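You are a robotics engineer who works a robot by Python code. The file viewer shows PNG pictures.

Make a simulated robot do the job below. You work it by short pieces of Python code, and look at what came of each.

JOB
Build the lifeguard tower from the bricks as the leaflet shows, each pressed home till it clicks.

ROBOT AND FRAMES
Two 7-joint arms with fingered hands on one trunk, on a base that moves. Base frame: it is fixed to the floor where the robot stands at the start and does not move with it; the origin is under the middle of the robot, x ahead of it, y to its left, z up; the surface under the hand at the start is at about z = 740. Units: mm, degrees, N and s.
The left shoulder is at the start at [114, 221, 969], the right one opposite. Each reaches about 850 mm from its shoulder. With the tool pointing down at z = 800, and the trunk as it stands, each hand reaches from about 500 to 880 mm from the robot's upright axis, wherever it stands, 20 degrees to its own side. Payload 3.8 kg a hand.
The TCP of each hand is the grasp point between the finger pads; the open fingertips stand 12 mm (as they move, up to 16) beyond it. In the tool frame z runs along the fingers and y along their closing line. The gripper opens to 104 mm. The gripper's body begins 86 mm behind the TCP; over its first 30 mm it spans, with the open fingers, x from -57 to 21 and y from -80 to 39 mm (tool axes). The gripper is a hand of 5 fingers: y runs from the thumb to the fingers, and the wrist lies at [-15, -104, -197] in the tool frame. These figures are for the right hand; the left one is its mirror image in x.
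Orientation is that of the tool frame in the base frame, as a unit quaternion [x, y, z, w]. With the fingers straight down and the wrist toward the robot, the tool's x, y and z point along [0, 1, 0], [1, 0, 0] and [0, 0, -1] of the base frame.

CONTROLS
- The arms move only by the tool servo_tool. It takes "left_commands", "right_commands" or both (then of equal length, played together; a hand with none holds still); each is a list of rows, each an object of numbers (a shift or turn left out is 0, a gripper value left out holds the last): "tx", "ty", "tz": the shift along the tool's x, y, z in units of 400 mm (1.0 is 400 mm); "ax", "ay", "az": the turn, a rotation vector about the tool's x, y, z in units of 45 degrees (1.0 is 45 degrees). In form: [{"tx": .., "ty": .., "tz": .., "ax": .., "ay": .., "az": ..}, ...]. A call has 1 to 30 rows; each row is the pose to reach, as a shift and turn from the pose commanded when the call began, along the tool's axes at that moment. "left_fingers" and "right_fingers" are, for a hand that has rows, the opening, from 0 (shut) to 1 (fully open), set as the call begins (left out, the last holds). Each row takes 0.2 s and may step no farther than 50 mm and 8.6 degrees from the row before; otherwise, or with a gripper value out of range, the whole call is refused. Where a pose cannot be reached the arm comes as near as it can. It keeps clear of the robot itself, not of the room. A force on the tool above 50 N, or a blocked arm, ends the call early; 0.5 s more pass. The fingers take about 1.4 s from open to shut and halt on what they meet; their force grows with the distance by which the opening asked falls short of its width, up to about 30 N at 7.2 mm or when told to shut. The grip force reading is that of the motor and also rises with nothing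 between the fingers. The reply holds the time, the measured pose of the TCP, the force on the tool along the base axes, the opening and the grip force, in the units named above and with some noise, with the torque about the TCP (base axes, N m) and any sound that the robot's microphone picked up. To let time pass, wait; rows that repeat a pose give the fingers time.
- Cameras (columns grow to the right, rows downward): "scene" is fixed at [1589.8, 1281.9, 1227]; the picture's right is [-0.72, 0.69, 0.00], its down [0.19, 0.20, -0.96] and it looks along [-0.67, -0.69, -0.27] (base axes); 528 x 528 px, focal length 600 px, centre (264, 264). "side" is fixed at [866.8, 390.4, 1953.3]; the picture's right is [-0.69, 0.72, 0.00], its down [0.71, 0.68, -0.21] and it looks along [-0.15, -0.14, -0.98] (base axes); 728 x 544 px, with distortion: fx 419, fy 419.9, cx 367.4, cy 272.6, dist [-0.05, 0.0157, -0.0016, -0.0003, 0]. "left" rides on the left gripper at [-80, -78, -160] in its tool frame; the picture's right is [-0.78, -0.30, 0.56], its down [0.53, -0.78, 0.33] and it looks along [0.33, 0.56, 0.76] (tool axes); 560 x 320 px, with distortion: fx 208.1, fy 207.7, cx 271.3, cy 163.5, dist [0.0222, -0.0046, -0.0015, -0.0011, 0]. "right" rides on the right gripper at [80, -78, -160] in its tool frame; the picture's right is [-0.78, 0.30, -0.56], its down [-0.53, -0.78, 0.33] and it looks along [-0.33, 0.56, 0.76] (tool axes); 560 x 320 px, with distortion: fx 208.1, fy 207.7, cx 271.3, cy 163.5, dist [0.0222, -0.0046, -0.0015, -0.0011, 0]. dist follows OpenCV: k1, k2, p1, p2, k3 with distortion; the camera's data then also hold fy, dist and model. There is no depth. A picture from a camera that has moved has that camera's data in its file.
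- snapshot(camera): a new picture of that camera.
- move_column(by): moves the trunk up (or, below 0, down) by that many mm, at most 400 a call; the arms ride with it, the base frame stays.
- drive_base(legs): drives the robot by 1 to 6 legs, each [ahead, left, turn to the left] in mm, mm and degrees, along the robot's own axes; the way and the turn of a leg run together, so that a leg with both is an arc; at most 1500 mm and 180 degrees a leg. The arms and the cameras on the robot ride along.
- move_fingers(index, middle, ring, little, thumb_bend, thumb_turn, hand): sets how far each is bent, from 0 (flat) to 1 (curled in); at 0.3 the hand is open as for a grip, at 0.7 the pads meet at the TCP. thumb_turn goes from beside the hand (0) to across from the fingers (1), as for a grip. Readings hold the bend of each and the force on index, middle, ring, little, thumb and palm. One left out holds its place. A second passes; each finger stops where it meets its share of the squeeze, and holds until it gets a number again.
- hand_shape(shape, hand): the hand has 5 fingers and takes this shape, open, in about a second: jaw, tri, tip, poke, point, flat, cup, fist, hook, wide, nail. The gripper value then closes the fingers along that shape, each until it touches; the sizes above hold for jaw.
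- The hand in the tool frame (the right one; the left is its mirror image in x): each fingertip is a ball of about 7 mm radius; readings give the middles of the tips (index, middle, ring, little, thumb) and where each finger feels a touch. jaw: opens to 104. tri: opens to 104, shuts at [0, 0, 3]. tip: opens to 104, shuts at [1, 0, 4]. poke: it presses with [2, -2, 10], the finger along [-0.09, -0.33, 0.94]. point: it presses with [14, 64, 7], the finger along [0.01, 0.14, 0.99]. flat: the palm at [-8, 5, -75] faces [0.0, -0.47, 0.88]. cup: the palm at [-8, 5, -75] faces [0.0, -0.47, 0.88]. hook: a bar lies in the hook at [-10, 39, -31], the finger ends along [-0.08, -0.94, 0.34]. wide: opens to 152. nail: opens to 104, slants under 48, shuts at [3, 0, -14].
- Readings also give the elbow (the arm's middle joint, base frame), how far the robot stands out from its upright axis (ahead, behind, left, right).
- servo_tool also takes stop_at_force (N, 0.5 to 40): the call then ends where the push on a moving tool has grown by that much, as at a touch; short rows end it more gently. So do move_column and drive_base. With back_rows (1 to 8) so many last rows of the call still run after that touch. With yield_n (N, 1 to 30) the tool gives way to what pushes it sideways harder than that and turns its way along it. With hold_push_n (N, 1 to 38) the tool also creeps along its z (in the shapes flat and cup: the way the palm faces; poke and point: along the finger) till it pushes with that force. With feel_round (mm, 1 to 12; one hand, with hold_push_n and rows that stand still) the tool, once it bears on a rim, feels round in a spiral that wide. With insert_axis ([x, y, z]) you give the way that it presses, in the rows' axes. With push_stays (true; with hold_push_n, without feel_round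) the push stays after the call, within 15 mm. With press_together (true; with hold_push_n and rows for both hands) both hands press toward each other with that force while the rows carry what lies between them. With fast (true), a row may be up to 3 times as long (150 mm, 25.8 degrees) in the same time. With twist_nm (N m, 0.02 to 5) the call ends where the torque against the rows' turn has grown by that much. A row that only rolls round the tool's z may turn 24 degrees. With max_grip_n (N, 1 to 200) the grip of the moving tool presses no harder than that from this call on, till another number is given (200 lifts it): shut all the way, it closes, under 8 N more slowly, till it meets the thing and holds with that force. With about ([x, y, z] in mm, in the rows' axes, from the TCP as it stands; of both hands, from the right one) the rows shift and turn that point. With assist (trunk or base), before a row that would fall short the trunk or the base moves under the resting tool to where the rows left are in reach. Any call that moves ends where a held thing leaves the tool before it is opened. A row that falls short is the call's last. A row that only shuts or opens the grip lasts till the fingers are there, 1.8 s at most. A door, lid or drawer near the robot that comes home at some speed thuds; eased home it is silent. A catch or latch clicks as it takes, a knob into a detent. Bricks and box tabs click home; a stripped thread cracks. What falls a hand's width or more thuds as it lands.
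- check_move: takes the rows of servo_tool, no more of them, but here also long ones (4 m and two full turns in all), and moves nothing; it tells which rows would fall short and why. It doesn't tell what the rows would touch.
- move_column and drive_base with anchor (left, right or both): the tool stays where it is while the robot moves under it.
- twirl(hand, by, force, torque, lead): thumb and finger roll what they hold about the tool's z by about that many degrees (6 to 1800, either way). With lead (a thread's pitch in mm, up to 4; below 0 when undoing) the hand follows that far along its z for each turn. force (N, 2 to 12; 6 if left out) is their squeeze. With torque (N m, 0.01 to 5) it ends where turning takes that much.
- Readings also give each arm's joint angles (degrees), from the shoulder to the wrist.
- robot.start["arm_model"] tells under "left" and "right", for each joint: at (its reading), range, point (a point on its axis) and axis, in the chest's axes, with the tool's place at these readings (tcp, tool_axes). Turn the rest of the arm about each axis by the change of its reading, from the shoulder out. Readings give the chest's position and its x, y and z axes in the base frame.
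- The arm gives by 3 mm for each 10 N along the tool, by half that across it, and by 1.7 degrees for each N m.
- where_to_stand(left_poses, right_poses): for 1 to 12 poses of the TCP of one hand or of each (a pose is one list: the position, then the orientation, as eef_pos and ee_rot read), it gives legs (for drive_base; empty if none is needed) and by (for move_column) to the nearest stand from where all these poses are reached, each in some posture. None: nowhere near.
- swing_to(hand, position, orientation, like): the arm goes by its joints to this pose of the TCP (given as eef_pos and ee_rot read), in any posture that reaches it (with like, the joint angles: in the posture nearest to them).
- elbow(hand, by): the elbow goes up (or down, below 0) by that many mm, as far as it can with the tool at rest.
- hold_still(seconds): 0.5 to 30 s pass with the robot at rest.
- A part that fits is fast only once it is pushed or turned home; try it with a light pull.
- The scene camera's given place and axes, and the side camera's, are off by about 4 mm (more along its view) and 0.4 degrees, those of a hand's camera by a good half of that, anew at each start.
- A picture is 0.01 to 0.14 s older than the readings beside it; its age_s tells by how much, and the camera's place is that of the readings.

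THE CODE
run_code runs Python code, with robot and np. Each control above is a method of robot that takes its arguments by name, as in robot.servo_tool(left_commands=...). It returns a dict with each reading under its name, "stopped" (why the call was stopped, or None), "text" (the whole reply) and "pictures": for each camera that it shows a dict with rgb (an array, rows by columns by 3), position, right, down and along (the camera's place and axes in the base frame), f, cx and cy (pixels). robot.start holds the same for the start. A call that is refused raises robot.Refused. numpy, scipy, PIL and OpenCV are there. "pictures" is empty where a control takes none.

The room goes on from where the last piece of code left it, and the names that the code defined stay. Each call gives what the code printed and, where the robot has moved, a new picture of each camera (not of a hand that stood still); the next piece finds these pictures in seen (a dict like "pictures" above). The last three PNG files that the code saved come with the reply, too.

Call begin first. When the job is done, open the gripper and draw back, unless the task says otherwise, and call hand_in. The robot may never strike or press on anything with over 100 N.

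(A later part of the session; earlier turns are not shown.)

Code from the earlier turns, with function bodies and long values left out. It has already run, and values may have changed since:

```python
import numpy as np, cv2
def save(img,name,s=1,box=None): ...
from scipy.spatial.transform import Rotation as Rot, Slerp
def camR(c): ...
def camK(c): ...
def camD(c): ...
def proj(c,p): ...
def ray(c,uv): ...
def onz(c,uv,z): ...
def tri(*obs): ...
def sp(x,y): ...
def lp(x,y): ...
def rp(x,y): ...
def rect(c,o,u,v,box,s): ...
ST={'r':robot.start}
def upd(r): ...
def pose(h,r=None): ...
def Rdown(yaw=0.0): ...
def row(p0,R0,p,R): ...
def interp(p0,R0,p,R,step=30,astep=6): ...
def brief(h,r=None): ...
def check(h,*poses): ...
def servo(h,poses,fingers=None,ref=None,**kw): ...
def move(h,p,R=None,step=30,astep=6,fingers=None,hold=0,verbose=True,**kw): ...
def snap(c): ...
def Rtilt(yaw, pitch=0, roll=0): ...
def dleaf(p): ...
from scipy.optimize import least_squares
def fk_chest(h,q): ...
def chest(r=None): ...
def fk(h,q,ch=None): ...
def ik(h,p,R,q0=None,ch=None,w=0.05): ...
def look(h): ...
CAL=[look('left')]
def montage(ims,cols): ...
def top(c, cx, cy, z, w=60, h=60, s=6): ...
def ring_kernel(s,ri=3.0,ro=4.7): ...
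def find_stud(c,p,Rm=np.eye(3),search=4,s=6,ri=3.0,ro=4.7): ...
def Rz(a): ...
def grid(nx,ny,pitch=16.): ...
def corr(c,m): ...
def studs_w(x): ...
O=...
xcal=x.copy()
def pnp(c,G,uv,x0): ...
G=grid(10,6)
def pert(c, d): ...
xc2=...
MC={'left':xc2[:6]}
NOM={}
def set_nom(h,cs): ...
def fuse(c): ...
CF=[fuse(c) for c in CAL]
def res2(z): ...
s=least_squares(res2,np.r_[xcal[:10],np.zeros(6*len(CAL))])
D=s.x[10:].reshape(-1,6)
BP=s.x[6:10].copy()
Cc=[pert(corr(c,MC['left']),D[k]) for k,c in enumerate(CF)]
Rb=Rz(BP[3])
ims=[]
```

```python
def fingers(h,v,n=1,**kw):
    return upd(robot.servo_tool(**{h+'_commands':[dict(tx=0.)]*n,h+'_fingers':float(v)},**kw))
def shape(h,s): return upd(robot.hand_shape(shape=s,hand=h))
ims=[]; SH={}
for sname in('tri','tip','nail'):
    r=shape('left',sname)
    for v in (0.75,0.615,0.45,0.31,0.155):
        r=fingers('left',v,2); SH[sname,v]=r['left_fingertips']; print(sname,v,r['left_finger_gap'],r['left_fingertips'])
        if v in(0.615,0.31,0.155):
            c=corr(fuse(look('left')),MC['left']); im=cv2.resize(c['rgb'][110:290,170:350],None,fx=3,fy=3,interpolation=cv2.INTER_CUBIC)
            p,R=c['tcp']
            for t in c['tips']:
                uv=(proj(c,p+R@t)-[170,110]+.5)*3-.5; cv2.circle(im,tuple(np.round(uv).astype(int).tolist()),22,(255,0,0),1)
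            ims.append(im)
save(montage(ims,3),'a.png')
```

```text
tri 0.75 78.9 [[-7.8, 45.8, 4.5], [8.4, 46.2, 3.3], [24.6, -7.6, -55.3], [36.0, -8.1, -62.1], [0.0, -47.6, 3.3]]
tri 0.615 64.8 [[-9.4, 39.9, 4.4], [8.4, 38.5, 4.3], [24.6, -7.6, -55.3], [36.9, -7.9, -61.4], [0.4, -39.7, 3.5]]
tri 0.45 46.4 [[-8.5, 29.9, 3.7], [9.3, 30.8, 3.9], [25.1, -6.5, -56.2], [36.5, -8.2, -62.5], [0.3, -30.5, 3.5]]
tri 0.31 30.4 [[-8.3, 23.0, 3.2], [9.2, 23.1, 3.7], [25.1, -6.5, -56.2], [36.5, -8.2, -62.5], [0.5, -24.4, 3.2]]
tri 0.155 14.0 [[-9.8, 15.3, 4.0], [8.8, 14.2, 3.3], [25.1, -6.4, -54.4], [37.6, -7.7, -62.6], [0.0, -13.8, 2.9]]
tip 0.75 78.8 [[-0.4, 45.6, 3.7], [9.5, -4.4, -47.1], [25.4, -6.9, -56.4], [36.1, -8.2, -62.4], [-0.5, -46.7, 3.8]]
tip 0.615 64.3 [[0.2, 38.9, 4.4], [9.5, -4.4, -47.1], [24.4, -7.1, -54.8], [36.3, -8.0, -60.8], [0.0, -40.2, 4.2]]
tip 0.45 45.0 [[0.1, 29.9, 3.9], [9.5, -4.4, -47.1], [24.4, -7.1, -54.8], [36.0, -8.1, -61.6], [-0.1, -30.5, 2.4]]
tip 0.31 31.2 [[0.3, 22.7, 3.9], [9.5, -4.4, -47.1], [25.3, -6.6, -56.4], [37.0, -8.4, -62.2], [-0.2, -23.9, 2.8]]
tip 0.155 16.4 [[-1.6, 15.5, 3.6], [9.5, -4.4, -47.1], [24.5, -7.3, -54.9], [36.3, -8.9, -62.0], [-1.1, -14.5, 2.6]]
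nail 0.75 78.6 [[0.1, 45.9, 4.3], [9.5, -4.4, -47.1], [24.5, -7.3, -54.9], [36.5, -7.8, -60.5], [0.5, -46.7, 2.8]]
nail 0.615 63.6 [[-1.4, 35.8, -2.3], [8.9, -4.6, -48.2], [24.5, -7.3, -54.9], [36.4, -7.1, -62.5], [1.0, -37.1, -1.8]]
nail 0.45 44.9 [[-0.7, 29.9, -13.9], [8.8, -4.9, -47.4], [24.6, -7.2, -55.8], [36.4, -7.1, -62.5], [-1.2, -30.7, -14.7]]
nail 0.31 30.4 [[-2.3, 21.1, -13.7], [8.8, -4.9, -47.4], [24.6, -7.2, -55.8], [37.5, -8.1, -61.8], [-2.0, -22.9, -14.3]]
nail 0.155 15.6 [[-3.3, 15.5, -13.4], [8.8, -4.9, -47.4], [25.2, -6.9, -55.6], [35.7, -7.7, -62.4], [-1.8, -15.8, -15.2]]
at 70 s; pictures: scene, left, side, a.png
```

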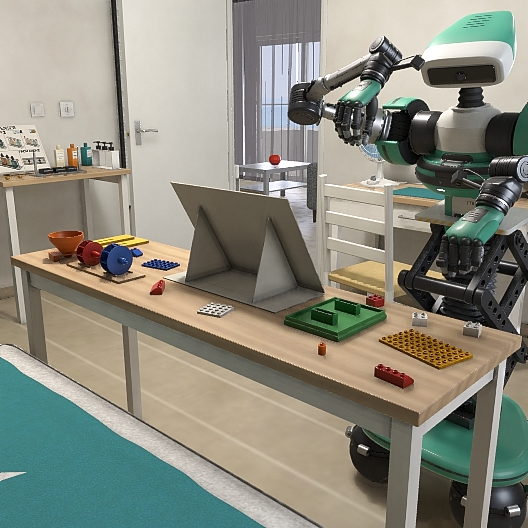

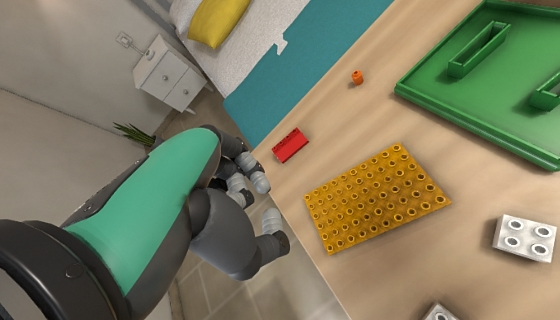

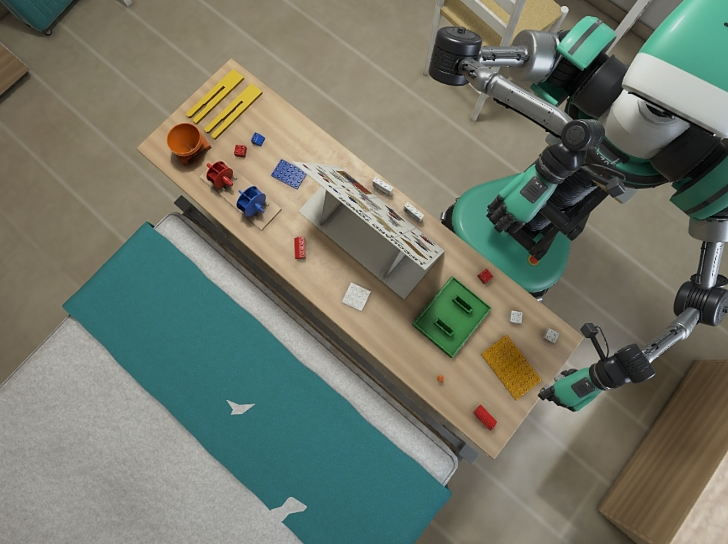

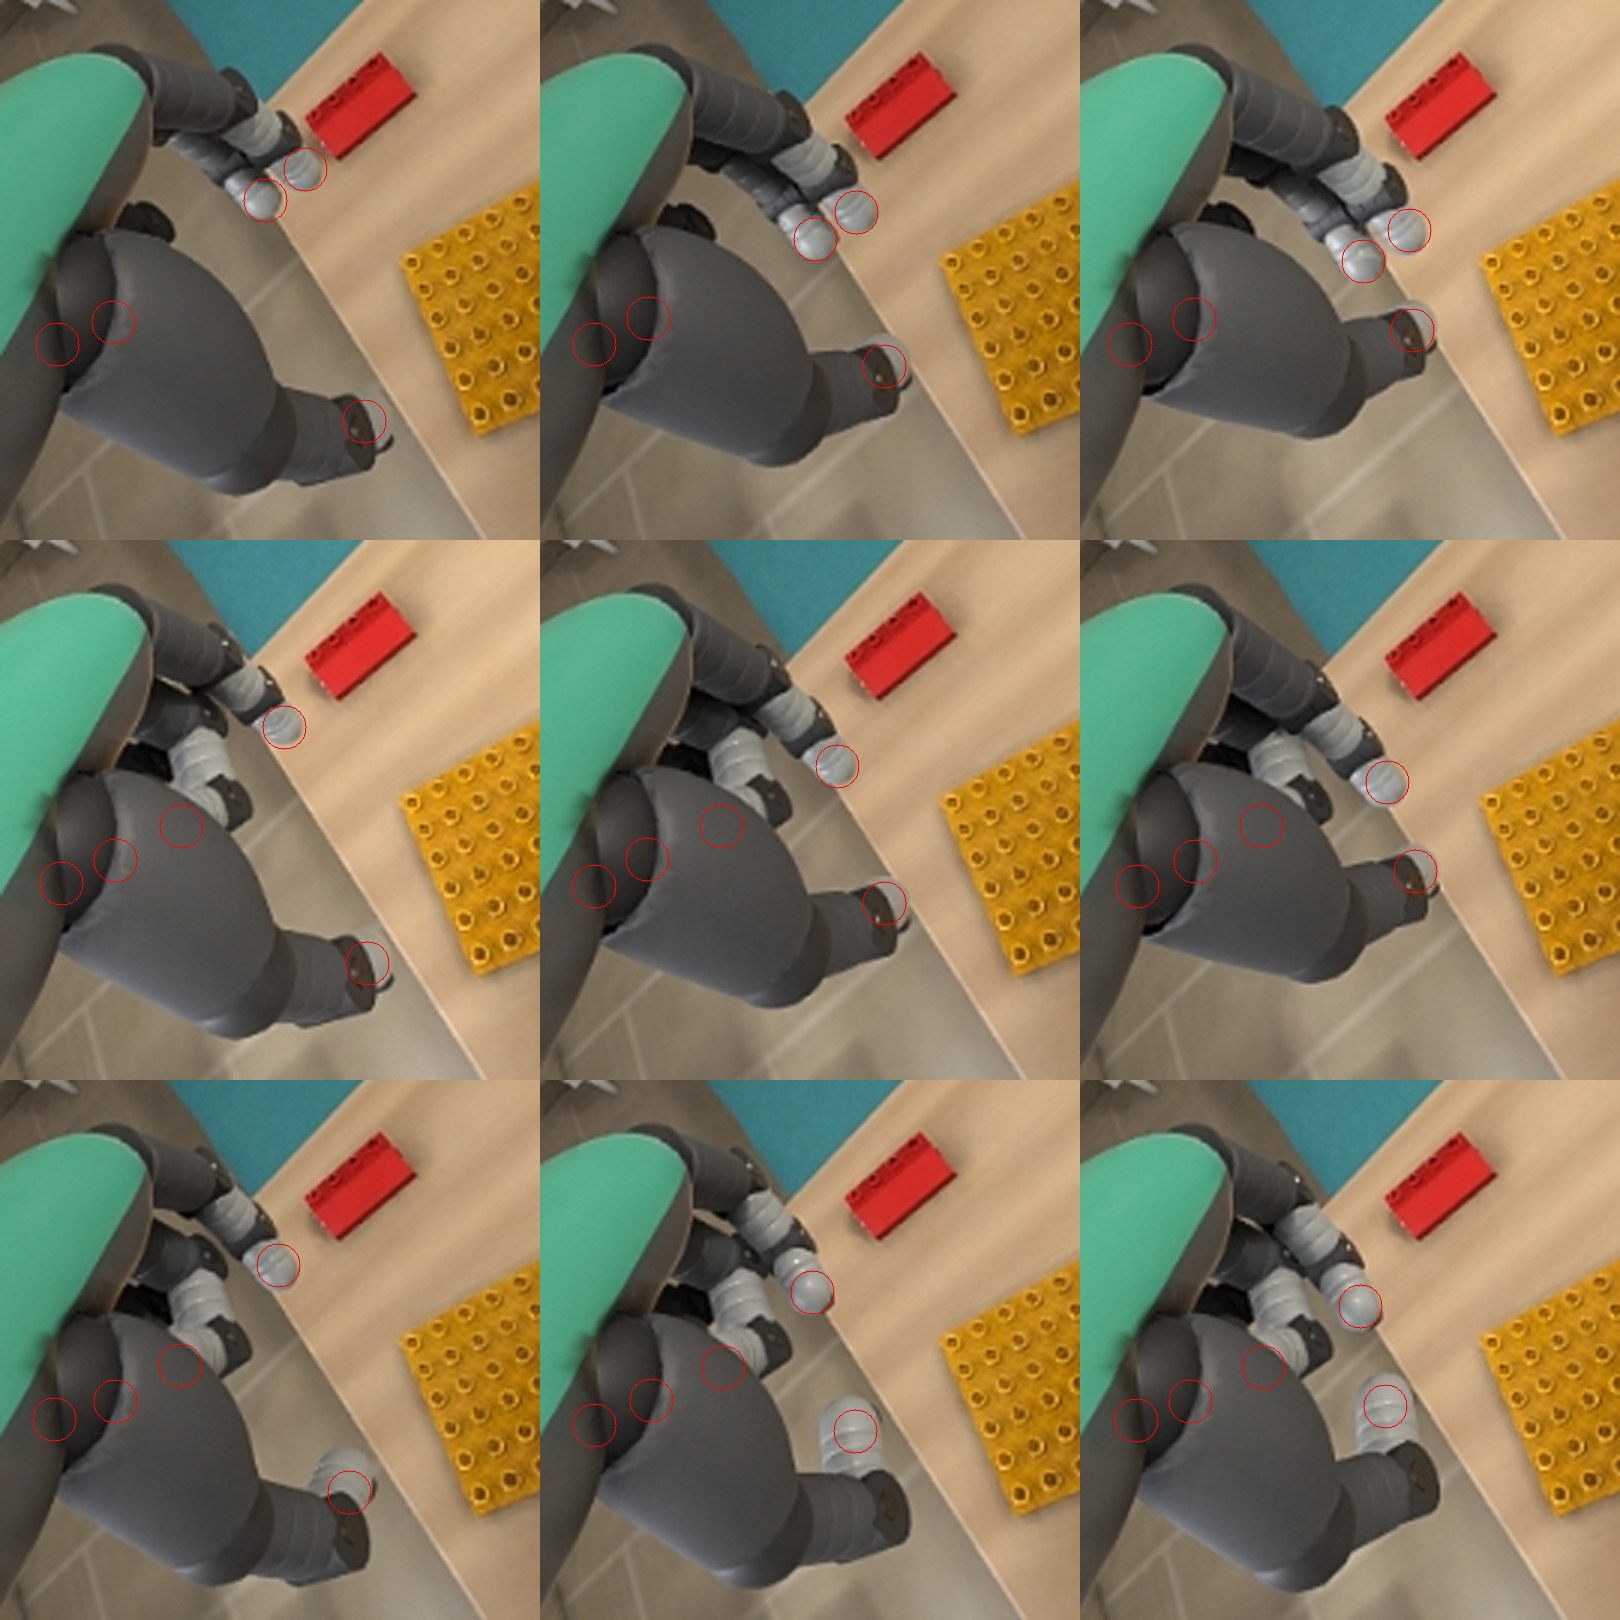

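```python
def settle(t=0.5): return upd(robot.hold_still(seconds=t))
def see(h,wait=0.5):
    if wait: settle(wait)
    return corr(fuse(look(h)),MC[h])
def rel(h,d=(0,0,0),dyaw=0,n=None,step=10,hold=0,fingers=None,about=None,**kw):
    # shift in base axes and turn about base z, relative to the commanded pose
    p0,R0=pose(h); d=np.array(d,float)
    n=n or max(1,int(np.ceil(max(np.linalg.norm(d)/step,abs(dyaw)/5))))
    ps=[]
    for i in range(1,n+1):
        Ri=Rz(dyaw*i/n); pi=p0+d*i/n
        if about is not None: pi=pi+(Ri-np.eye(3))@(p0-about)
        ps.append((pi,Ri@R0))
    return servo(h,ps+[ps[-1]]*hold,fingers,**kw)
shape('left','tri'); fingers('left',0.31)
move('left',[690,660,790],Rdown(-10),hold=2)
cA=see('left')
move('left',[690,660,762],Rdown(-10),hold=2)
r=rel('left',(0,0,-16),step=1.0,stop_at_force=2.5); print(r['text'])
settle(); print(brief('left'),see('left')['tcp'][0])
rel('left',(0,0,60),step=15); print(brief('left'))
```

```text
left p=[689.4 658.1 788. ] yaw=-10.0 z=[-0.0, -0.003, -1.0] F=[0.4, -0.4, -0.1] gap=30.4 grip=0.1 stop=None
left p=[690.7 660.7 761.8] yaw=-10.0 z=[-0.0, -0.003, -1.0] F=[0.4, -0.7, -1.2] gap=30.4 grip=0.0 stop=None
t: 79.3
left_eef_pos: [689.9, 661.2, 751.8]
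left_ee_rot: [0.766, 0.643, -0.001, 0.001]
left_contact_force: [-0.2, -1.1, 1.2]
left_moment: [-0.02, -0.02, -0.01]
left_finger_gap: 30.5
left_grip_force: 0.0
left_shape: tri
left_bend: [0.57, 0.58, 0.95, 0.96, 0.58, 1.0]
left_finger forces: [0.3, 0.1, 0.1, 0.0, 0.7, 0.1]
left_fingertips: [[-7.6, 23.0, 4.4], [8.3, 22.5, 3.4], [25.2, -6.9, -55.6], [35.7, -7.7, -62.4], [-0.4, -24.6, 2.8]]
left_touch: [-, -, -, -, [-4.1, -27.4, 12.1]]
left_joint angles: [54.5, 19.5, -34.4, 61.0, 31.4, -57.6, 8.9]
left_elbow: [269.1, 778.3, 945.9]
right_eef_pos: [450.5, 412.9, 1129.5]
right_ee_rot: [0.707, 0.708, 0.0, 0.0]
right_contact_force: [0.5, 0.5, 0.0]
right_moment: [0.02, 0.0, -0.04]
right_finger_gap: 15.0
right_grip_force: 0.1
right_shape: jaw
right_bend: [0.64, 0.64, 0.64, 0.64, 0.65, 1.0]
right_finger forces: [0.0, 0.1, 0.0, 0.0, 0.1, 0.1]
right_fingertips: [[6.3, 15.7, 3.8], [-11.2, 14.8, 3.8], [-26.6, 15.5, -0.6], [-42.9, 17.7, -12.1], [0.0, -15.8, 3.5]]
right_joint angles: [115.5, 37.9, -71.2, 116.2, -102.4, 102.0, -105.7]
right_elbow: [293.5, 94.6, 1207.9]
left joints allow a turn about the tool's z of: [40.0, -70.0]
trunk travel left (down, up): [-209.0, 247.0]
robot x, y, heading: [-1.3, 471.6, 0.1]
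stands out: [754.0, 333.0, 378.0, 445.0]
chest position: [16.0, 472.5, 1135.1]
chest axes: [[0.987, 0.0039, -0.1606], [-0.004, 1.0, 0.0], [0.1606, 0.0006, 0.987]]
stopped in row 13 (left hand): the force on the tool changed by as much as was asked; the commanded pose now lies on the row's line, as far along as the tool got
left p=[689.9 661.2 751.8] yaw=-10.0 z=[-0.0, -0.003, -1.0] F=[-0.8, -0.9, 1.5] gap=30.5 grip=0.1 stop=None [690.19 660.47 752.18]
left p=[689.9 660.8 811.9] yaw=-10.0 z=[0.001, -0.002, -1.0] F=[-0.8, -0.3, -0.1] gap=30.1 grip=0.0 stop=None
at 82 s; pictures: scene, left, side
```

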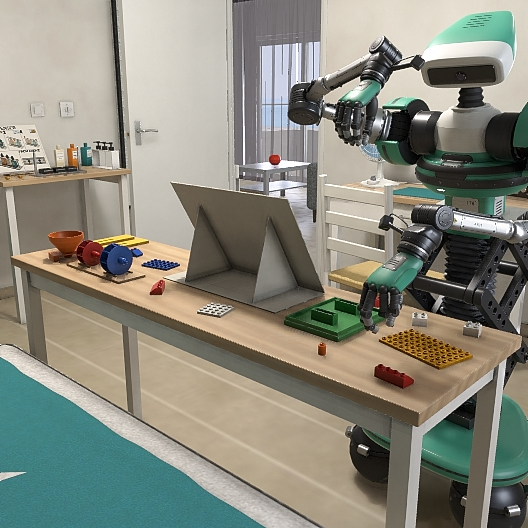

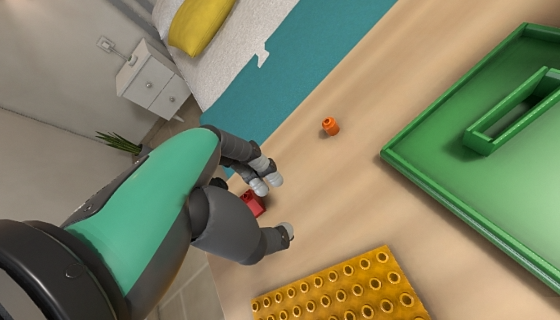

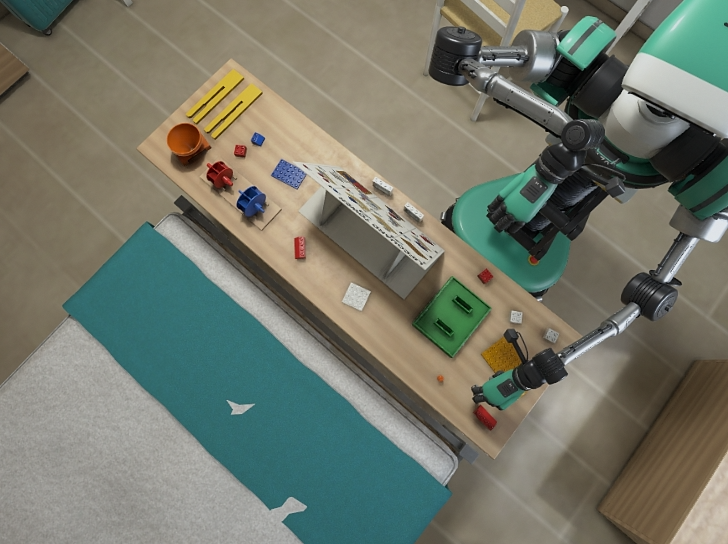

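```python
from scipy.spatial import ConvexHull
ZT=740.6; HS=3.6; HB=19.2; HP=6.4
def res3(z): return np.r_[res2(z),(z[8]-(ZT+HP+HS))/0.15]
s=least_squares(res3,np.r_[MC['left'],BP,D.ravel()]); print(s.x[:10]); D=s.x[10:].reshape(-1,6)
MC['left']=s.x[:6].copy(); BP=s.x[6:10].copy()
Cc=[pert(corr(c,MC['left']),D[k]) for k,c in enumerate(CF)]
def mkpart(V,studs,h):
    V=np.array(V,float); H=ConvexHull(V); pl=[]
    for e in H.equations:
        if not any(np.allclose(e,q,atol=1e-4) for q in pl): pl.append(e)
    pl=np.array(pl); on=abs(V@pl[:,:3].T+pl[:,3])<1e-4; E=[]
    for i in range(len(V)):
        for j in range(i):
            f=np.where(on[i]&on[j])[0]
            if len(f)==2: E.append((i,j,f))
    return dict(V=V,pl=pl,E=E,studs=np.array(studs,float),h=h)
def box(nx,ny,h,g=.15):
    a,b=nx*8-g,ny*8-g
    return mkpart([(sx*a,sy*b,z) for sx in(-1,1) for sy in(-1,1) for z in(0,h)],grid(nx,ny)+[0,0,h+HS],h)
def slope(ny,g=.15,lip=3.4):
    a,b=16-g,ny*8-g   # falls toward local +x
    return mkpart([(x,sy*b,z) for sy in(-1,1) for x,z in[(-a,0),(a,0),(a,lip),(0,HB),(-a,HB)]],grid(1,ny)+[-8,0,HB+HS],HB)
def rnd(): 
    d=mkpart([(7.8*np.cos(t),7.8*np.sin(t),z) for t in np.arange(16)*np.pi/8 for z in(0,HB)],[[0,0,HB+HS]],HB); return d
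PT=dict(base=box(10,6,HP),b22=box(2,2,HB),s22=slope(2),s24=slope(4),p64=box(6,4,HP),p44=box(4,4,HP),win=box(1,4,2*HB),rnd=rnd())
def T_of(x):
    x=np.r_[x,np.zeros(6-len(x))]   # x,y,z,yaw,tiltx,tilty (base axes)
    return x[:3],Rot.from_rotvec(np.radians([x[4],x[5],0])).as_matrix()@Rz(x[3])
def hidden(c,P,occ):
    # points hidden by other convex parts
    hid=np.zeros(len(P),bool)
    for part,x in occ:
        t,R=T_of(x); o=R.T@(c['position']-t); Q=(P-t)@R; pl=part['pl']
        a=pl[:,:3]@o+pl[:,3]-1.0; b=(Q-o)@pl[:,:3].T
        with np.errstate(divide='ignore',invalid='ignore'): tt=-a/b
        t0=np.where(b<0,tt,-9).max(1); t1=np.where(b>0,tt,9).min(1)
        L=np.linalg.norm(Q-o,axis=1); hid|=(t0<t1)&(t0<1-2.5/L)&(t1>0)
    return hid
def handmask(c):
    if 'mask' in c: return c['mask']
    m=np.zeros(c['rgb'].shape[:2],np.uint8)
    if 'tips' in c:
        fl=(lambda q:q) if c['h']=='left' else (lambda q:np.c_[542.6-q[:,0],q[:,1]])
        cv2.fillPoly(m,[fl(np.array([(-20,215),(60,222),(150,148),(200,122),(224,130),(226,175),(240,200),(262,235),(250,268),(190,245),(130,320),(-20,320)])).astype(np.int32)],1)
        p,R=c['tcp']
        for i,t in enumerate(c['tips']):
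            if t[2]<-30: continue
            uv=proj(c,p+R@t); a=fl(np.array([[215,137] if i<4 else [232,235]],float))[0]
            cv2.line(m,tuple(np.round(uv).astype(int).tolist()),tuple(a.astype(int).tolist()),1,19 if i<4 else 24)
    c['mask']=m; return m
def free_px(c,uv,b=3):
    h,w=c['rgb'].shape[:2]; ok=(uv[:,0]>b)&(uv[:,0]<w-1-b)&(uv[:,1]>b)&(uv[:,1]<h-1-b)
    m=handmask(c); u=np.clip(np.round(uv).astype(int),0,[w-1,h-1]); return ok&(m[u[:,1],u[:,0]]==0)
def edge_pts(c,part,x,bottom=True,ds=2.0):
    t,R=T_of(x); o=R.T@(c['position']-t); pl=part['pl']; f=(pl[:,:3]@o+pl[:,3])/np.linalg.norm(o); P=[];Dn=[]
    for i,j,ff in part['E']:
        if f[ff].max()<=0: continue
        if abs(pl[ff[0],:3]@pl[ff[1],:3])>.85 and f[ff].min()>0: continue
        a,b=part['V'][i],part['V'][j]
        if not bottom and a[2]<.1 and b[2]<.1: continue
        L=np.linalg.norm(b-a); n=max(1,int((L-3)/ds))
        for u in (np.linspace(1.5/L,1-1.5/L,n) if n>1 else [.5]): P.append(a+(b-a)*u); Dn.append((b-a)/L)
    P=np.array(P); Dn=np.array(Dn)
    keep=np.ones(len(P),bool)
    for s_ in part['studs']:   # drop edge points behind studs
        for dz in(0,-HS/2):
            u=(s_[2]+dz-P[:,2])/(o[2]-P[:,2]); Q=P+(o-P)*u[:,None]
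            keep&=~((u>0)&(np.linalg.norm(Q[:,:2]-s_[:2],axis=1)<5.8))
    return P[keep],Dn[keep]
def measure(c,part,x,search,occ=(),edges=True,bottom=True,minsc=.08,studs=True):
    t,R=T_of(x); So=[];Eo=[]
    if studs:
        W=part['studs']@R.T+t; ok=~hidden(c,W,occ)&free_px(c,proj(c,W),5)
        for k in np.where(ok)[0]:
            uv,sc,d=find_stud(c,W[k],R,search=search)
            if sc>minsc and np.linalg.norm(d)<search-.1: So.append(np.r_[part['studs'][k],uv,sc])
    if edges:
        P,Dn=edge_pts(c,part,x,bottom); W=P@R.T+t; uv=proj(c,W); ok=~hidden(c,W,occ)&free_px(c,uv)
        P,Dn,W,uv=P[ok],Dn[ok],W[ok],uv[ok]
        if len(P):
            tg=proj(c,W+Dn@R.T*.5)-uv; tg/=np.linalg.norm(tg,axis=1)[:,None]; nr=np.c_[-tg[:,1],tg[:,0]]
            sr=min(search,3.); ss=np.arange(-sr-.5,sr+.51,.125); im=c['rgb'].astype(np.float32); pr=0
            for a in(-.7,0,.7):
                q=(uv[:,None]+a*tg[:,None]+ss[None,:,None]*nr[:,None]).astype(np.float32); pr=pr+cv2.remap(im,q[...,0],q[...,1],cv2.INTER_CUBIC)/3
            g=np.linalg.norm(pr[:,8:]-pr[:,:-8],axis=2); s2=ss[4:-4]; k=g.argmax(1)
            for i in range(len(P)):
                if 0<k[i]<len(s2)-1 and g[i,k[i]]>10: Eo.append(np.r_[P[i],uv[i]+nr[i]*s2[k[i]],nr[i],g[i,k[i]]])
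    return np.array(So).reshape(-1,6),np.array(Eo).reshape(-1,8)
def fit(cs,name,x0,sig=(50,50,.01,50,.01,.01),searches=(4,2.5,1.5),occ=(),we=.25,ws=1.,verbose=True,**kw):
    if isinstance(cs,dict): cs=[cs]
    part=PT[name]; x0=np.r_[x0,np.zeros(6-len(x0))]; x=x0.copy(); sig=np.array(sig,float)
    for sr in searches:
        M=[measure(c,part,x,sr,occ,**kw) for c in cs]
        def f(x):
            t,R=T_of(x); out=[]
            for c,(So,Eo) in zip(cs,M):
                if len(So): out.append(ws*(proj(c,So[:,:3]@R.T+t)-So[:,3:5]).ravel()/.2)
                if len(Eo): out.append(we*((proj(c,Eo[:,:3]@R.T+t)-Eo[:,3:5])*Eo[:,5:7]).sum(1)/.2)
            return np.concatenate(out) if out else np.zeros(0)
        def g(x):
            r=f(x); k=2.5 if sr>2 else 1.2
            return np.r_[np.sign(r)*k*np.sqrt(np.log1p((r/k)**2)),(x-x0)/sig]
        x=least_squares(g,x).x
    if verbose:
        r=f(x); print(name,x,'studs',[len(m[0]) for m in M],'edges',[len(m[1]) for m in M],'mad',round(float(np.median(abs(r))) if len(r) else -1,2))
    return x
def overlay(c,items,s=8,pad=14,size=None,col=(0,255,0)):
    pts=np.vstack([proj(c,PT[n]['V']@T_of(x)[1].T+T_of(x)[0]) for n,x in items])
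    lo=np.floor(pts.min(0)-pad).astype(int); hi=np.ceil(pts.max(0)+pad).astype(int)
    if size: 
        m=(lo+hi)//2; half=int(max(hi-lo)//2); lo=m-half; hi=m+half; s=size/(2*half)
    A=np.array([[s,0,-lo[0]*s],[0,s,-lo[1]*s]],float)
    im=cv2.warpAffine(c['rgb'],A,(size,size) if size else tuple(((hi-lo)*s).astype(int).tolist()),flags=cv2.INTER_CUBIC)
    tp=lambda P:np.round((proj(c,P)-lo)*s*16).astype(np.int32)
    for n,x in items:
        part=PT[n]; t,R=T_of(x); o=R.T@(c['position']-t); f=part['pl'][:,:3]@o+part['pl'][:,3]
        for i,j,ff in part['E']:
            if f[ff].max()>0 and not(n=='rnd' and f[ff].min()>0 and abs(part['pl'][ff,2]).max()<.1): cv2.polylines(im,[tp(np.linspace(part['V'][i],part['V'][j],5)@R.T+t)],False,col,1,cv2.LINE_AA,4)
        a=np.linspace(0,2*np.pi,20)
        for s_ in part['studs']: cv2.polylines(im,[tp((s_+np.c_[4.7*np.cos(a),4.7*np.sin(a),0*a])@R.T+t)],False,col,1,cv2.LINE_AA,4)
    return im
w1=fit([Cc[i] for i in(2,3,8,10)],'b22',[476.5,618,ZT,31],sig=(50,50,5,50,.01,.01))
fit([Cc[i] for i in(2,3,8,10)],'b22',w1,sig=(50,50,5,50,.01,.01),edges=False)
fit([Cc[i] for i in(2,3,8,10)],'b22',w1,sig=(50,50,5,50,.01,.01),studs=False,we=1)
fit([Cc[i] for i in(2,3,8,10)],'b22',w1,sig=(50,50,5,50,.01,.01),studs=False,we=1,bottom=False)
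BASE=np.r_[BP[:2],ZT,BP[3]+180,0,0]
fit(Cc,'base',BASE,sig=(50,50,5,50,.01,.01),studs=False,we=1,bottom=False,searches=(1.5,1.5))
save(montage([overlay(Cc[i],[('b22',w1)],size=600) for i in(2,3,8,10)],2),'a.png')
```

```text
[  -0.03   -1.6     7.08    0.23   -0.43    0.08  591.76  700.31  750.69 -100.46]
b22 [476.57 615.64 739.9   33.79   0.    -0.  ] studs [4, 4, 3, 4] edges [89, 101, 72, 92] mad 0.21
b22 [476.69 615.82 741.01  33.81   0.    -0.  ] studs [4, 4, 3, 4] edges [0, 0, 0, 0] mad 0.45
b22 [476.59 615.49 739.46  33.61   0.     0.  ] studs [0, 0, 0, 0] edges [89, 102, 71, 92] mad 0.81
b22 [476.62 615.47 739.32  33.44   0.    -0.  ] studs [0, 0, 0, 0] edges [61, 74, 51, 67] mad 0.85
base [591.8  700.34 739.28  79.61  -0.     0.02] studs [0, 0, 0, 0, 0, 0, 0, 0, 0, 0, 0] edges [223, 225, 221, 225, 200, 234, 230, 218, 205, 242, 234] mad 0.65
at 82 s; pictures: a.png
```

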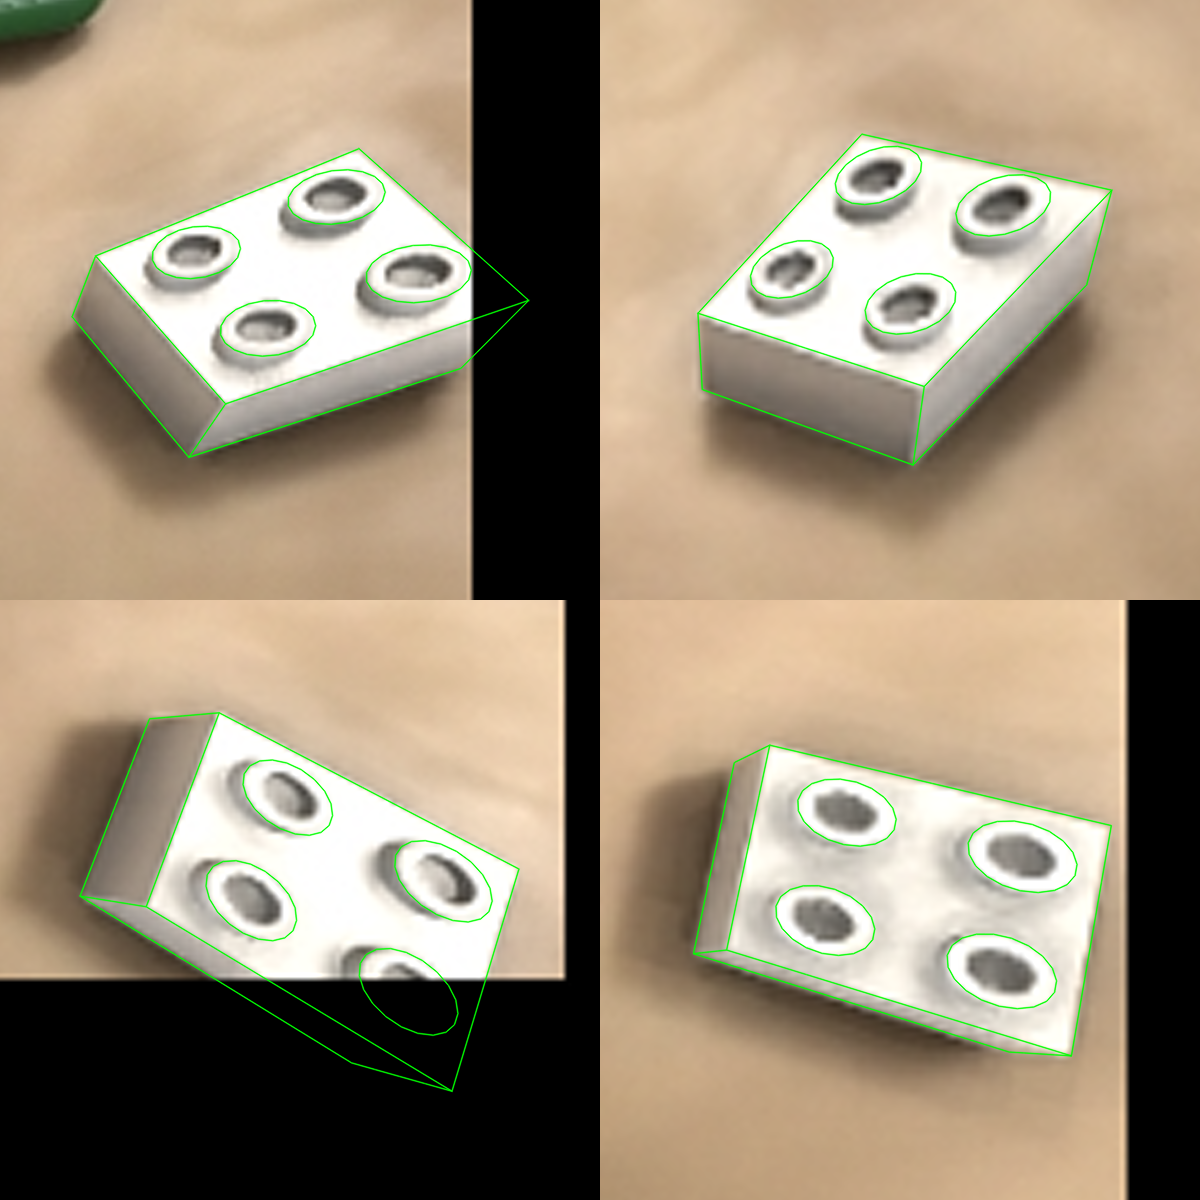

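```python
ZT=740.4; HS=4.6
s=least_squares(res3,np.r_[MC['left'],BP,D.ravel()]); print(s.x[:10]); D=s.x[10:].reshape(-1,6)
MC['left']=s.x[:6].copy(); BP=s.x[6:10].copy()
Cc=[pert(corr(c,MC['left']),D[k]) for k,c in enumerate(CF)]
PT=dict(base=box(10,6,HP),b22=box(2,2,HB),s22=slope(2),s24=slope(4),p64=box(6,4,HP),p44=box(4,4,HP),win=box(1,4,2*HB),rnd=rnd())
find_stud.__defaults__=(np.eye(3),4,6,2.9,4.7)
BASE=np.r_[BP[:2],ZT,BP[3]+180,0,0]
w1=fit([Cc[i] for i in(2,3,8,10)],'b22',np.r_[w1[:2],ZT,w1[3]])
for y in(w1[3],w1[3]-90):
    q,e=ik('left',np.r_[w1[:2],ZT+18],Rdown(y)); print(y,q,e)
fingers('left',0.52)
move('left',[600,660,850],Rdown(0))
move('left',np.r_[w1[:2],830],Rdown(w1[3]))
move('left',np.r_[w1[:2],ZT+18+30],Rdown(w1[3]),hold=2)
c=see('left'); w1=fit(c,'b22',w1); print(c['tcp'][0])
save(overlay(c,[('b22',w1)],pad=50,size=900),'a.png')
```

```text
[  -0.46   -1.85    6.53    0.23   -0.43    0.08  591.76  700.31  751.44 -100.46]
b22 [476.61 615.61 740.4   33.77  -0.     0.  ] studs [4, 4, 3, 4] edges [83, 97, 69, 92] mad 0.25
33.770696331844505 [ 22.71  19.78 -35.87 113.58 -10.81 -99.38  66.98] 0.0010105921519801527
-56.229303668155495 [ 29.3   43.96 -33.06 107.58  61.33 -63.42 -22.61] 0.0008547331259693153
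left p=[599.5 660.9 849.3] yaw=-0.2 z=[0.003, -0.003, -1.0] F=[0.1, -0.8, -0.2] gap=53.5 grip=0.0 stop=None
left p=[477.8 615.8 831.6] yaw=34.2 z=[0.005, 0.002, -1.0] F=[-0.3, 0.6, -0.7] gap=53.4 grip=0.1 stop=None
left p=[476.3 614.  788.6] yaw=33.4 z=[-0.008, -0.002, -1.0] F=[0.3, 0.2, -0.6] gap=53.4 grip=0.0 stop=None
b22 [476.86 616.81 740.4   33.7    0.     0.  ] studs [4] edges [93] mad 0.15
[476.14 614.88 788.67]
at 87 s; pictures: scene, left, side, a.png
```

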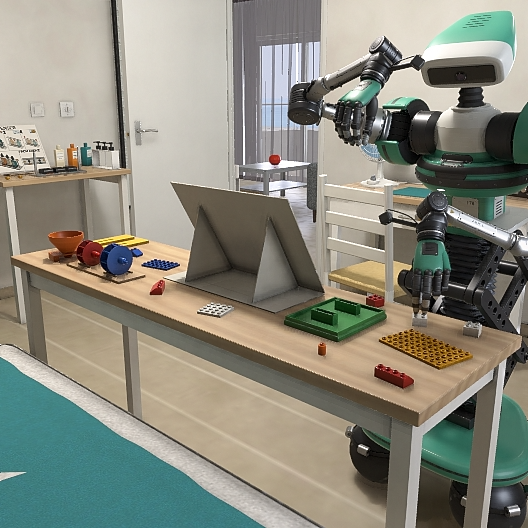

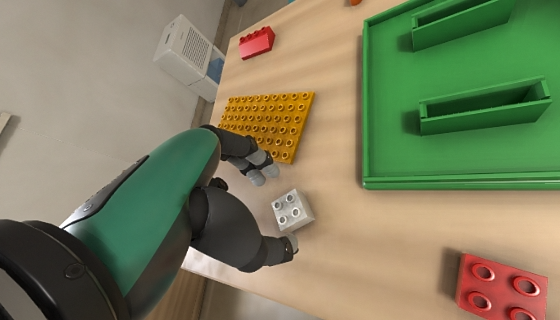

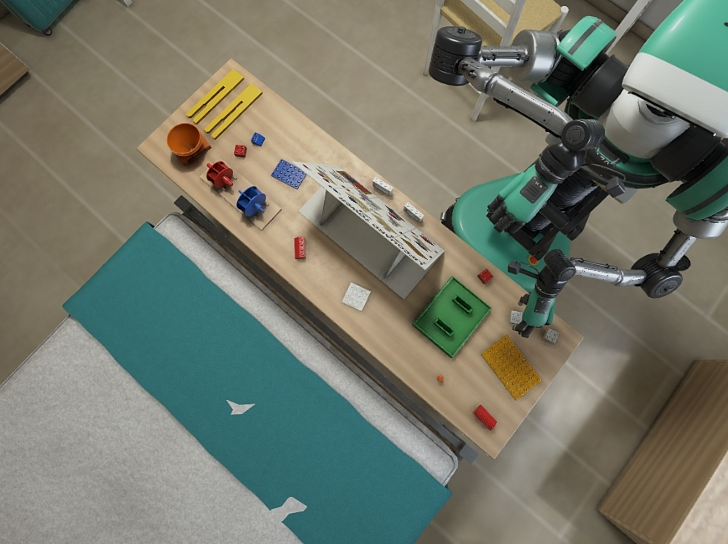

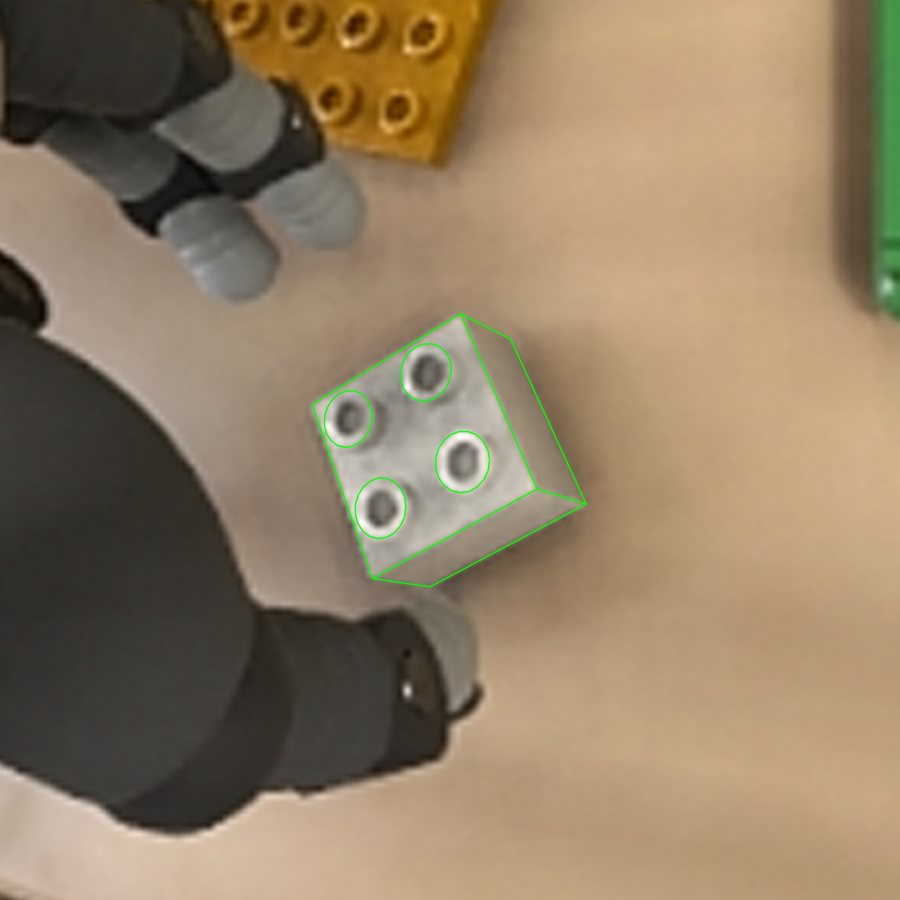

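```python
def goto(h,c,p,R,step=8,hold=1,**kw):
    p0,R0=c['tcp']; p=np.array(p,float)
    return servo(h,interp(p0,R0,p,R,step,4)+[(p,R)]*hold,ref=(p0,R0),**kw)
def fstate(h):
    r=ST['r']; return f"gap {r[h+'_finger_gap']} grip {r[h+'_grip_force']} ff {r[h+'_finger forces']} tips {r[h+'_fingertips']} touch {r.get(h+'_touch')} F {r[h+'_contact_force']} M {r[h+'_moment']}"
def extra(r):
    keep=[l for l in r['text'].split('\n') if not l.startswith(('left_','right_','t:','trunk travel','robot x','stands out','chest ','left joints allow','right joints allow'))]
    return ' | '.join(keep)
def in_tool(c,x):
    p,R=c['tcp']; t,Rp=T_of(x); return R.T@(t-p),R.T@Rp
def from_tool(c,g):
    p,R=c['tcp']; t=p+R@g[0]; Rp=R@g[1]; z=Rp[:,2]; ax=np.cross([0,0,1],z); n=np.linalg.norm(ax)
    rv=ax/n*np.arctan2(n,z[2]) if n>1e-9 else np.zeros(3); Ry=Rot.from_rotvec(-rv).as_matrix()@Rp
    return np.r_[t,np.degrees(np.arctan2(Ry[1,0],Ry[0,0])),np.degrees(rv[:2])]
r=goto('left',c,np.r_[w1[:2],ZT+17.5],Rdown(w1[3]),stop_at_force=4); print(brief('left'))
c=see('left'); w1=fit(c,'b22',w1); print(in_tool(c,w1)[0])
r=fingers('left',0.0,3); print(fstate('left'),extra(r))
c=see('left'); w1=fit(c,'b22',w1,sig=(50,50,1,50,3,3)); g=in_tool(c,w1); print(g[0]); o1=overlay(c,[('b22',w1)],pad=25,size=700)
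rel('left',(0,0,40),step=8)
c=see('left'); x=fit(c,'b22',from_tool(c,g),sig=(50,50,1,50,3,3)); g=in_tool(c,x); print(g[0]); print(fstate('left'))
save(np.hstack([o1,overlay(c,[('b22',x)],pad=25,size=700)]),'a.png')
```

```text
left p=[476.2 615.9 757.1] yaw=33.9 z=[-0.003, 0.006, -1.0] F=[-0.6, -0.9, 0.6] gap=53.4 grip=0.1 stop=None
b22 [476.26 615.97 740.4   33.88   0.     0.  ] studs [4] edges [78] mad 0.18
[-0.64 -0.01 17.43]
gap 18.1 grip 30.0 ff [16.6, 14.2, 0.0, 0.0, 30.6, 0.1] tips [[-8.2, 17.0, 5.3], [8.1, 17.3, 4.5], [23.7, -6.9, -60.6], [35.6, -7.4, -67.3], [1.2, -23.0, 3.2]] touch [[-8.0, 12.7, 5.4], [7.8, 13.7, 3.8], None, None, [1.0, -17.8, 3.3]] F [-0.2, -0.7, 1.1] M [0.01, 0.02, 0.02] 
b22 [473.85 616.57 740.38  29.93   1.76   1.14] studs [2] edges [42] mad 0.23
[ 1.19 -1.72 17.76]
b22 [474.1  617.04 778.73  30.55   1.45   1.77] studs [2] edges [30] mad 0.23
[ 1.25 -1.98 17.67]
gap 18.0 grip 29.9 ff [16.8, 13.6, 0.0, 0.0, 30.6, 0.0] tips [[-8.2, 17.0, 5.3], [9.3, 18.2, 3.9], [24.8, -4.2, -66.2], [37.6, -6.3, -70.5], [1.2, -23.0, 3.2]] touch [[-8.5, 13.5, 4.3], [9.2, 13.8, 4.1], None, None, [0.9, -17.0, 3.3]] F [0.2, 0.6, 0.3] M [-0.04, 0.0, 0.02]
at 94 s; pictures: scene, left, side, a.png
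```

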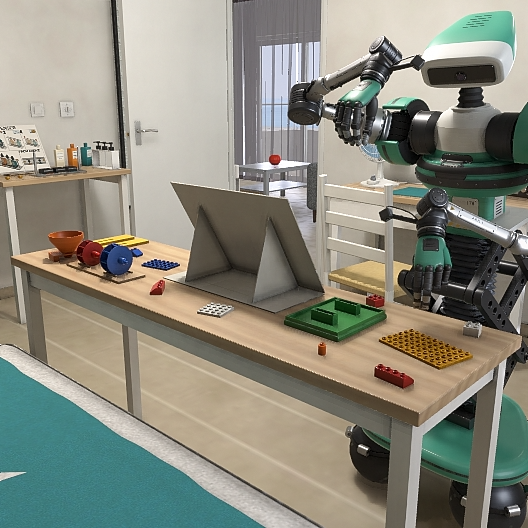

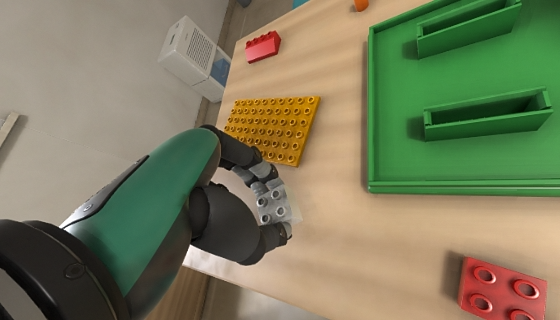

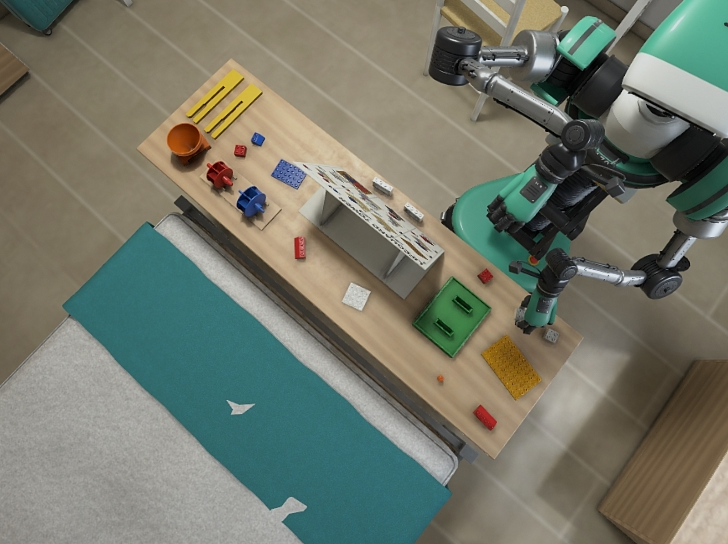

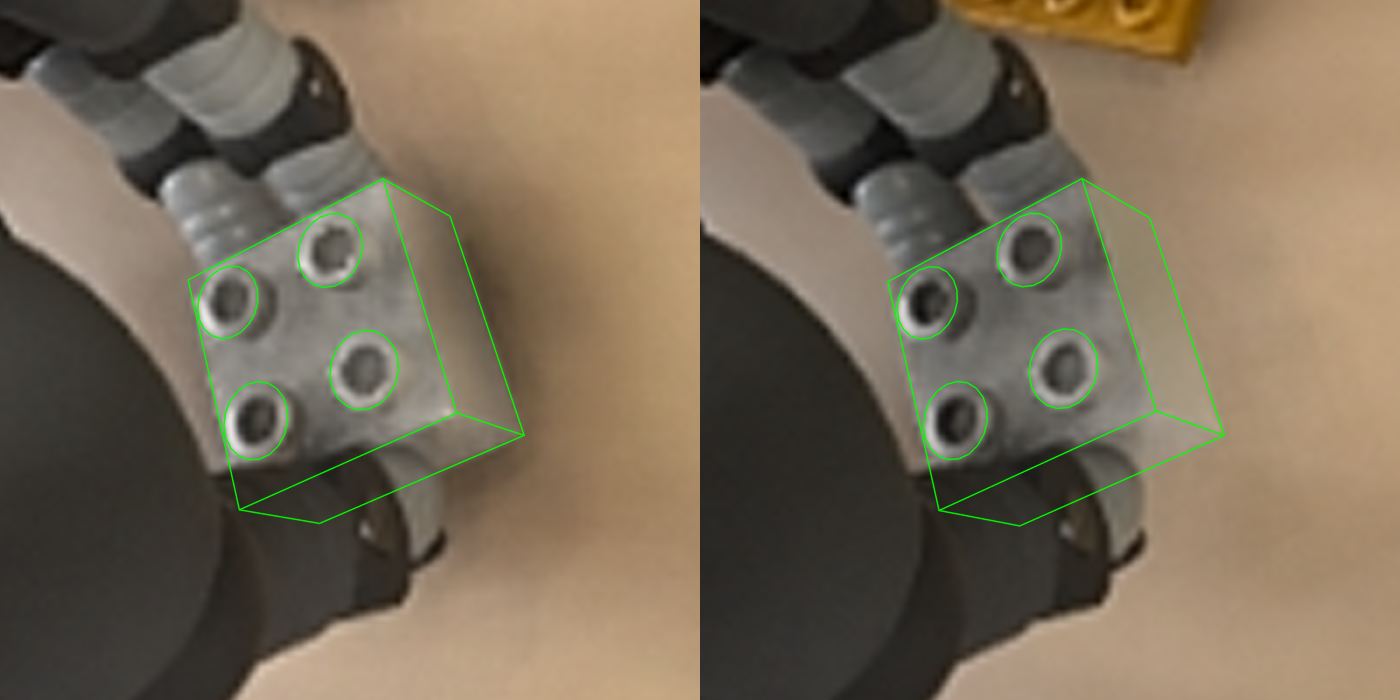

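```python
def heldcam(c):
    d=dict(c); m=np.zeros(c['rgb'].shape[:2],np.uint8)
    fl=(lambda q:q) if c['h']=='left' else (lambda q:np.c_[542.6-q[:,0],q[:,1]])
    cv2.fillPoly(m,[fl(np.array([(-20,215),(60,222),(150,148),(200,122),(224,130),(218,182),(240,196),(254,212),(262,235),(250,268),(190,245),(130,320),(-20,320)])).astype(np.int32)],1)
    p,R=c['tcp']; uv=proj(c,p+R@c['tips'][4]); a=fl(np.array([[245,245]],float))[0]
    cv2.line(m,tuple(np.round(uv).astype(int).tolist()),tuple(a.astype(int).tolist()),1,21)
    d['mask']=m; return d
def wrap(a,m=360): return (a+m/2)%m-m/2
# model: name, centre in studs, height of its bottom over the base's bottom, turn
MODEL=dict(w1=('b22',2,3,HP,0),w2=('b22',6,3,HP,0),sl=('s22',8,3,HP,0),r1=('b22',2,3,HP+HB,0),r2=('b22',6,3,HP+HB,0),
  deck=('p64',4,3,HP+2*HB,0),win1=('win',1.5,3,2*HP+2*HB,0),win2=('win',4.5,3,2*HP+2*HB,0),orange=('rnd',6.5,1.5,2*HP+2*HB,0),
  ceil=('p44',3,3,2*HP+4*HB,0),roof1=('s24',2,3,3*HP+4*HB,180),roof2=('s24',4,3,3*HP+4*HB,0))
DONE=[]
def slot(k,B):
    n,X,Y,Z,a=MODEL[k]; t,R=T_of(B); return np.r_[t+R@np.array([(X-5)*16,(Y-3)*16,Z]),B[3]+a,B[4],B[5]]
def built(B): return [(PT[MODEL[k][0]],slot(k,B)) for k in DONE]
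def hand_for(g,x):
    t,Rp=T_of(x); R=Rp@g[1].T; return t-R@g[0],R
def nearest(x,yaw,sym):
    x=x.copy(); x[3]=yaw+wrap(x[3]-yaw,sym); return x
def fit_held(c,name,g,sig=(3,3,.5,5,1.5,1.5),searches=(2.5,1.5,1.5),**kw):
    x=fit(heldcam(c),name,from_tool(c,g),sig=sig,searches=searches,**kw); return x
def fit_base(c,B,extra_occ=(),searches=(4,2,1.5),**kw):
    return fit(c,'base',np.r_[B[:2],ZT,B[3],0,0],sig=(20,20,.6,10,.15,.15),occ=built(B)+list(extra_occ),searches=searches,edges=False,**kw)
x=fit_held(c,'b22',g); g=in_tool(c,x); print(g[0])
tg=nearest(slot('w1',BASE),-10.46,90); p,R=hand_for(g,tg+[0,0,45,0,0,0]); print(tg,p)
move('left',p,R,step=20,hold=2)
c=see('left'); x=fit_held(c,'b22',g); print(in_tool(c,x)[0]); B=fit_base(c,BASE,[(PT['b22'],x)])
tg=nearest(slot('w1',B),-10.46,90); p,R=hand_for(g,tg+[0,0,HS+3,0,0,0]); goto('left',c,p,R,stop_at_force=4)
c=see('left'); x=fit_held(c,'b22',g); print(in_tool(c,x)[0]); B=fit_base(c,BASE,[(PT['b22'],x)]); tg=nearest(slot('w1',B),-10.46,90); print('err',x-tg)
save(overlay(c,[('b22',x),('base',B)],pad=5,size=1300),'a.png')
```

```text
b22 [474.05 617.03 778.76  30.56   1.47   1.92] studs [4] edges [46] mad 0.18
[ 1.27 -2.03 17.64]
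[583.05 653.11 746.8  -10.46   0.     0.  ] [584.72 652.24 809.5 ]
left p=[585.6 652.2 810.7] yaw=-7.2 z=[0.013, -0.039, -0.999] F=[0.4, 0.5, -0.7] gap=18.0 grip=30.1 stop=None
b22 [582.96 651.54 793.06  -8.91  -0.44  -0.28] studs [4] edges [65] mad 0.15
[ 0.17 -1.89 17.7 ]
base [591.57 699.61 740.21  79.57  -0.02   0.04] studs [30] edges [0] mad 0.24
b22 [582.76 651.73 752.96  -9.57  -0.18  -0.17] studs [4] edges [65] mad 0.15
[ 0.37 -1.87 17.64]
base [591.76 699.98 739.96  79.48  -0.14   0.05] studs [22] edges [0] mad 0.23
err [-0.24 -1.07  6.48  0.95 -0.04 -0.22]
at 99 s; pictures: scene, left, side, a.png
```

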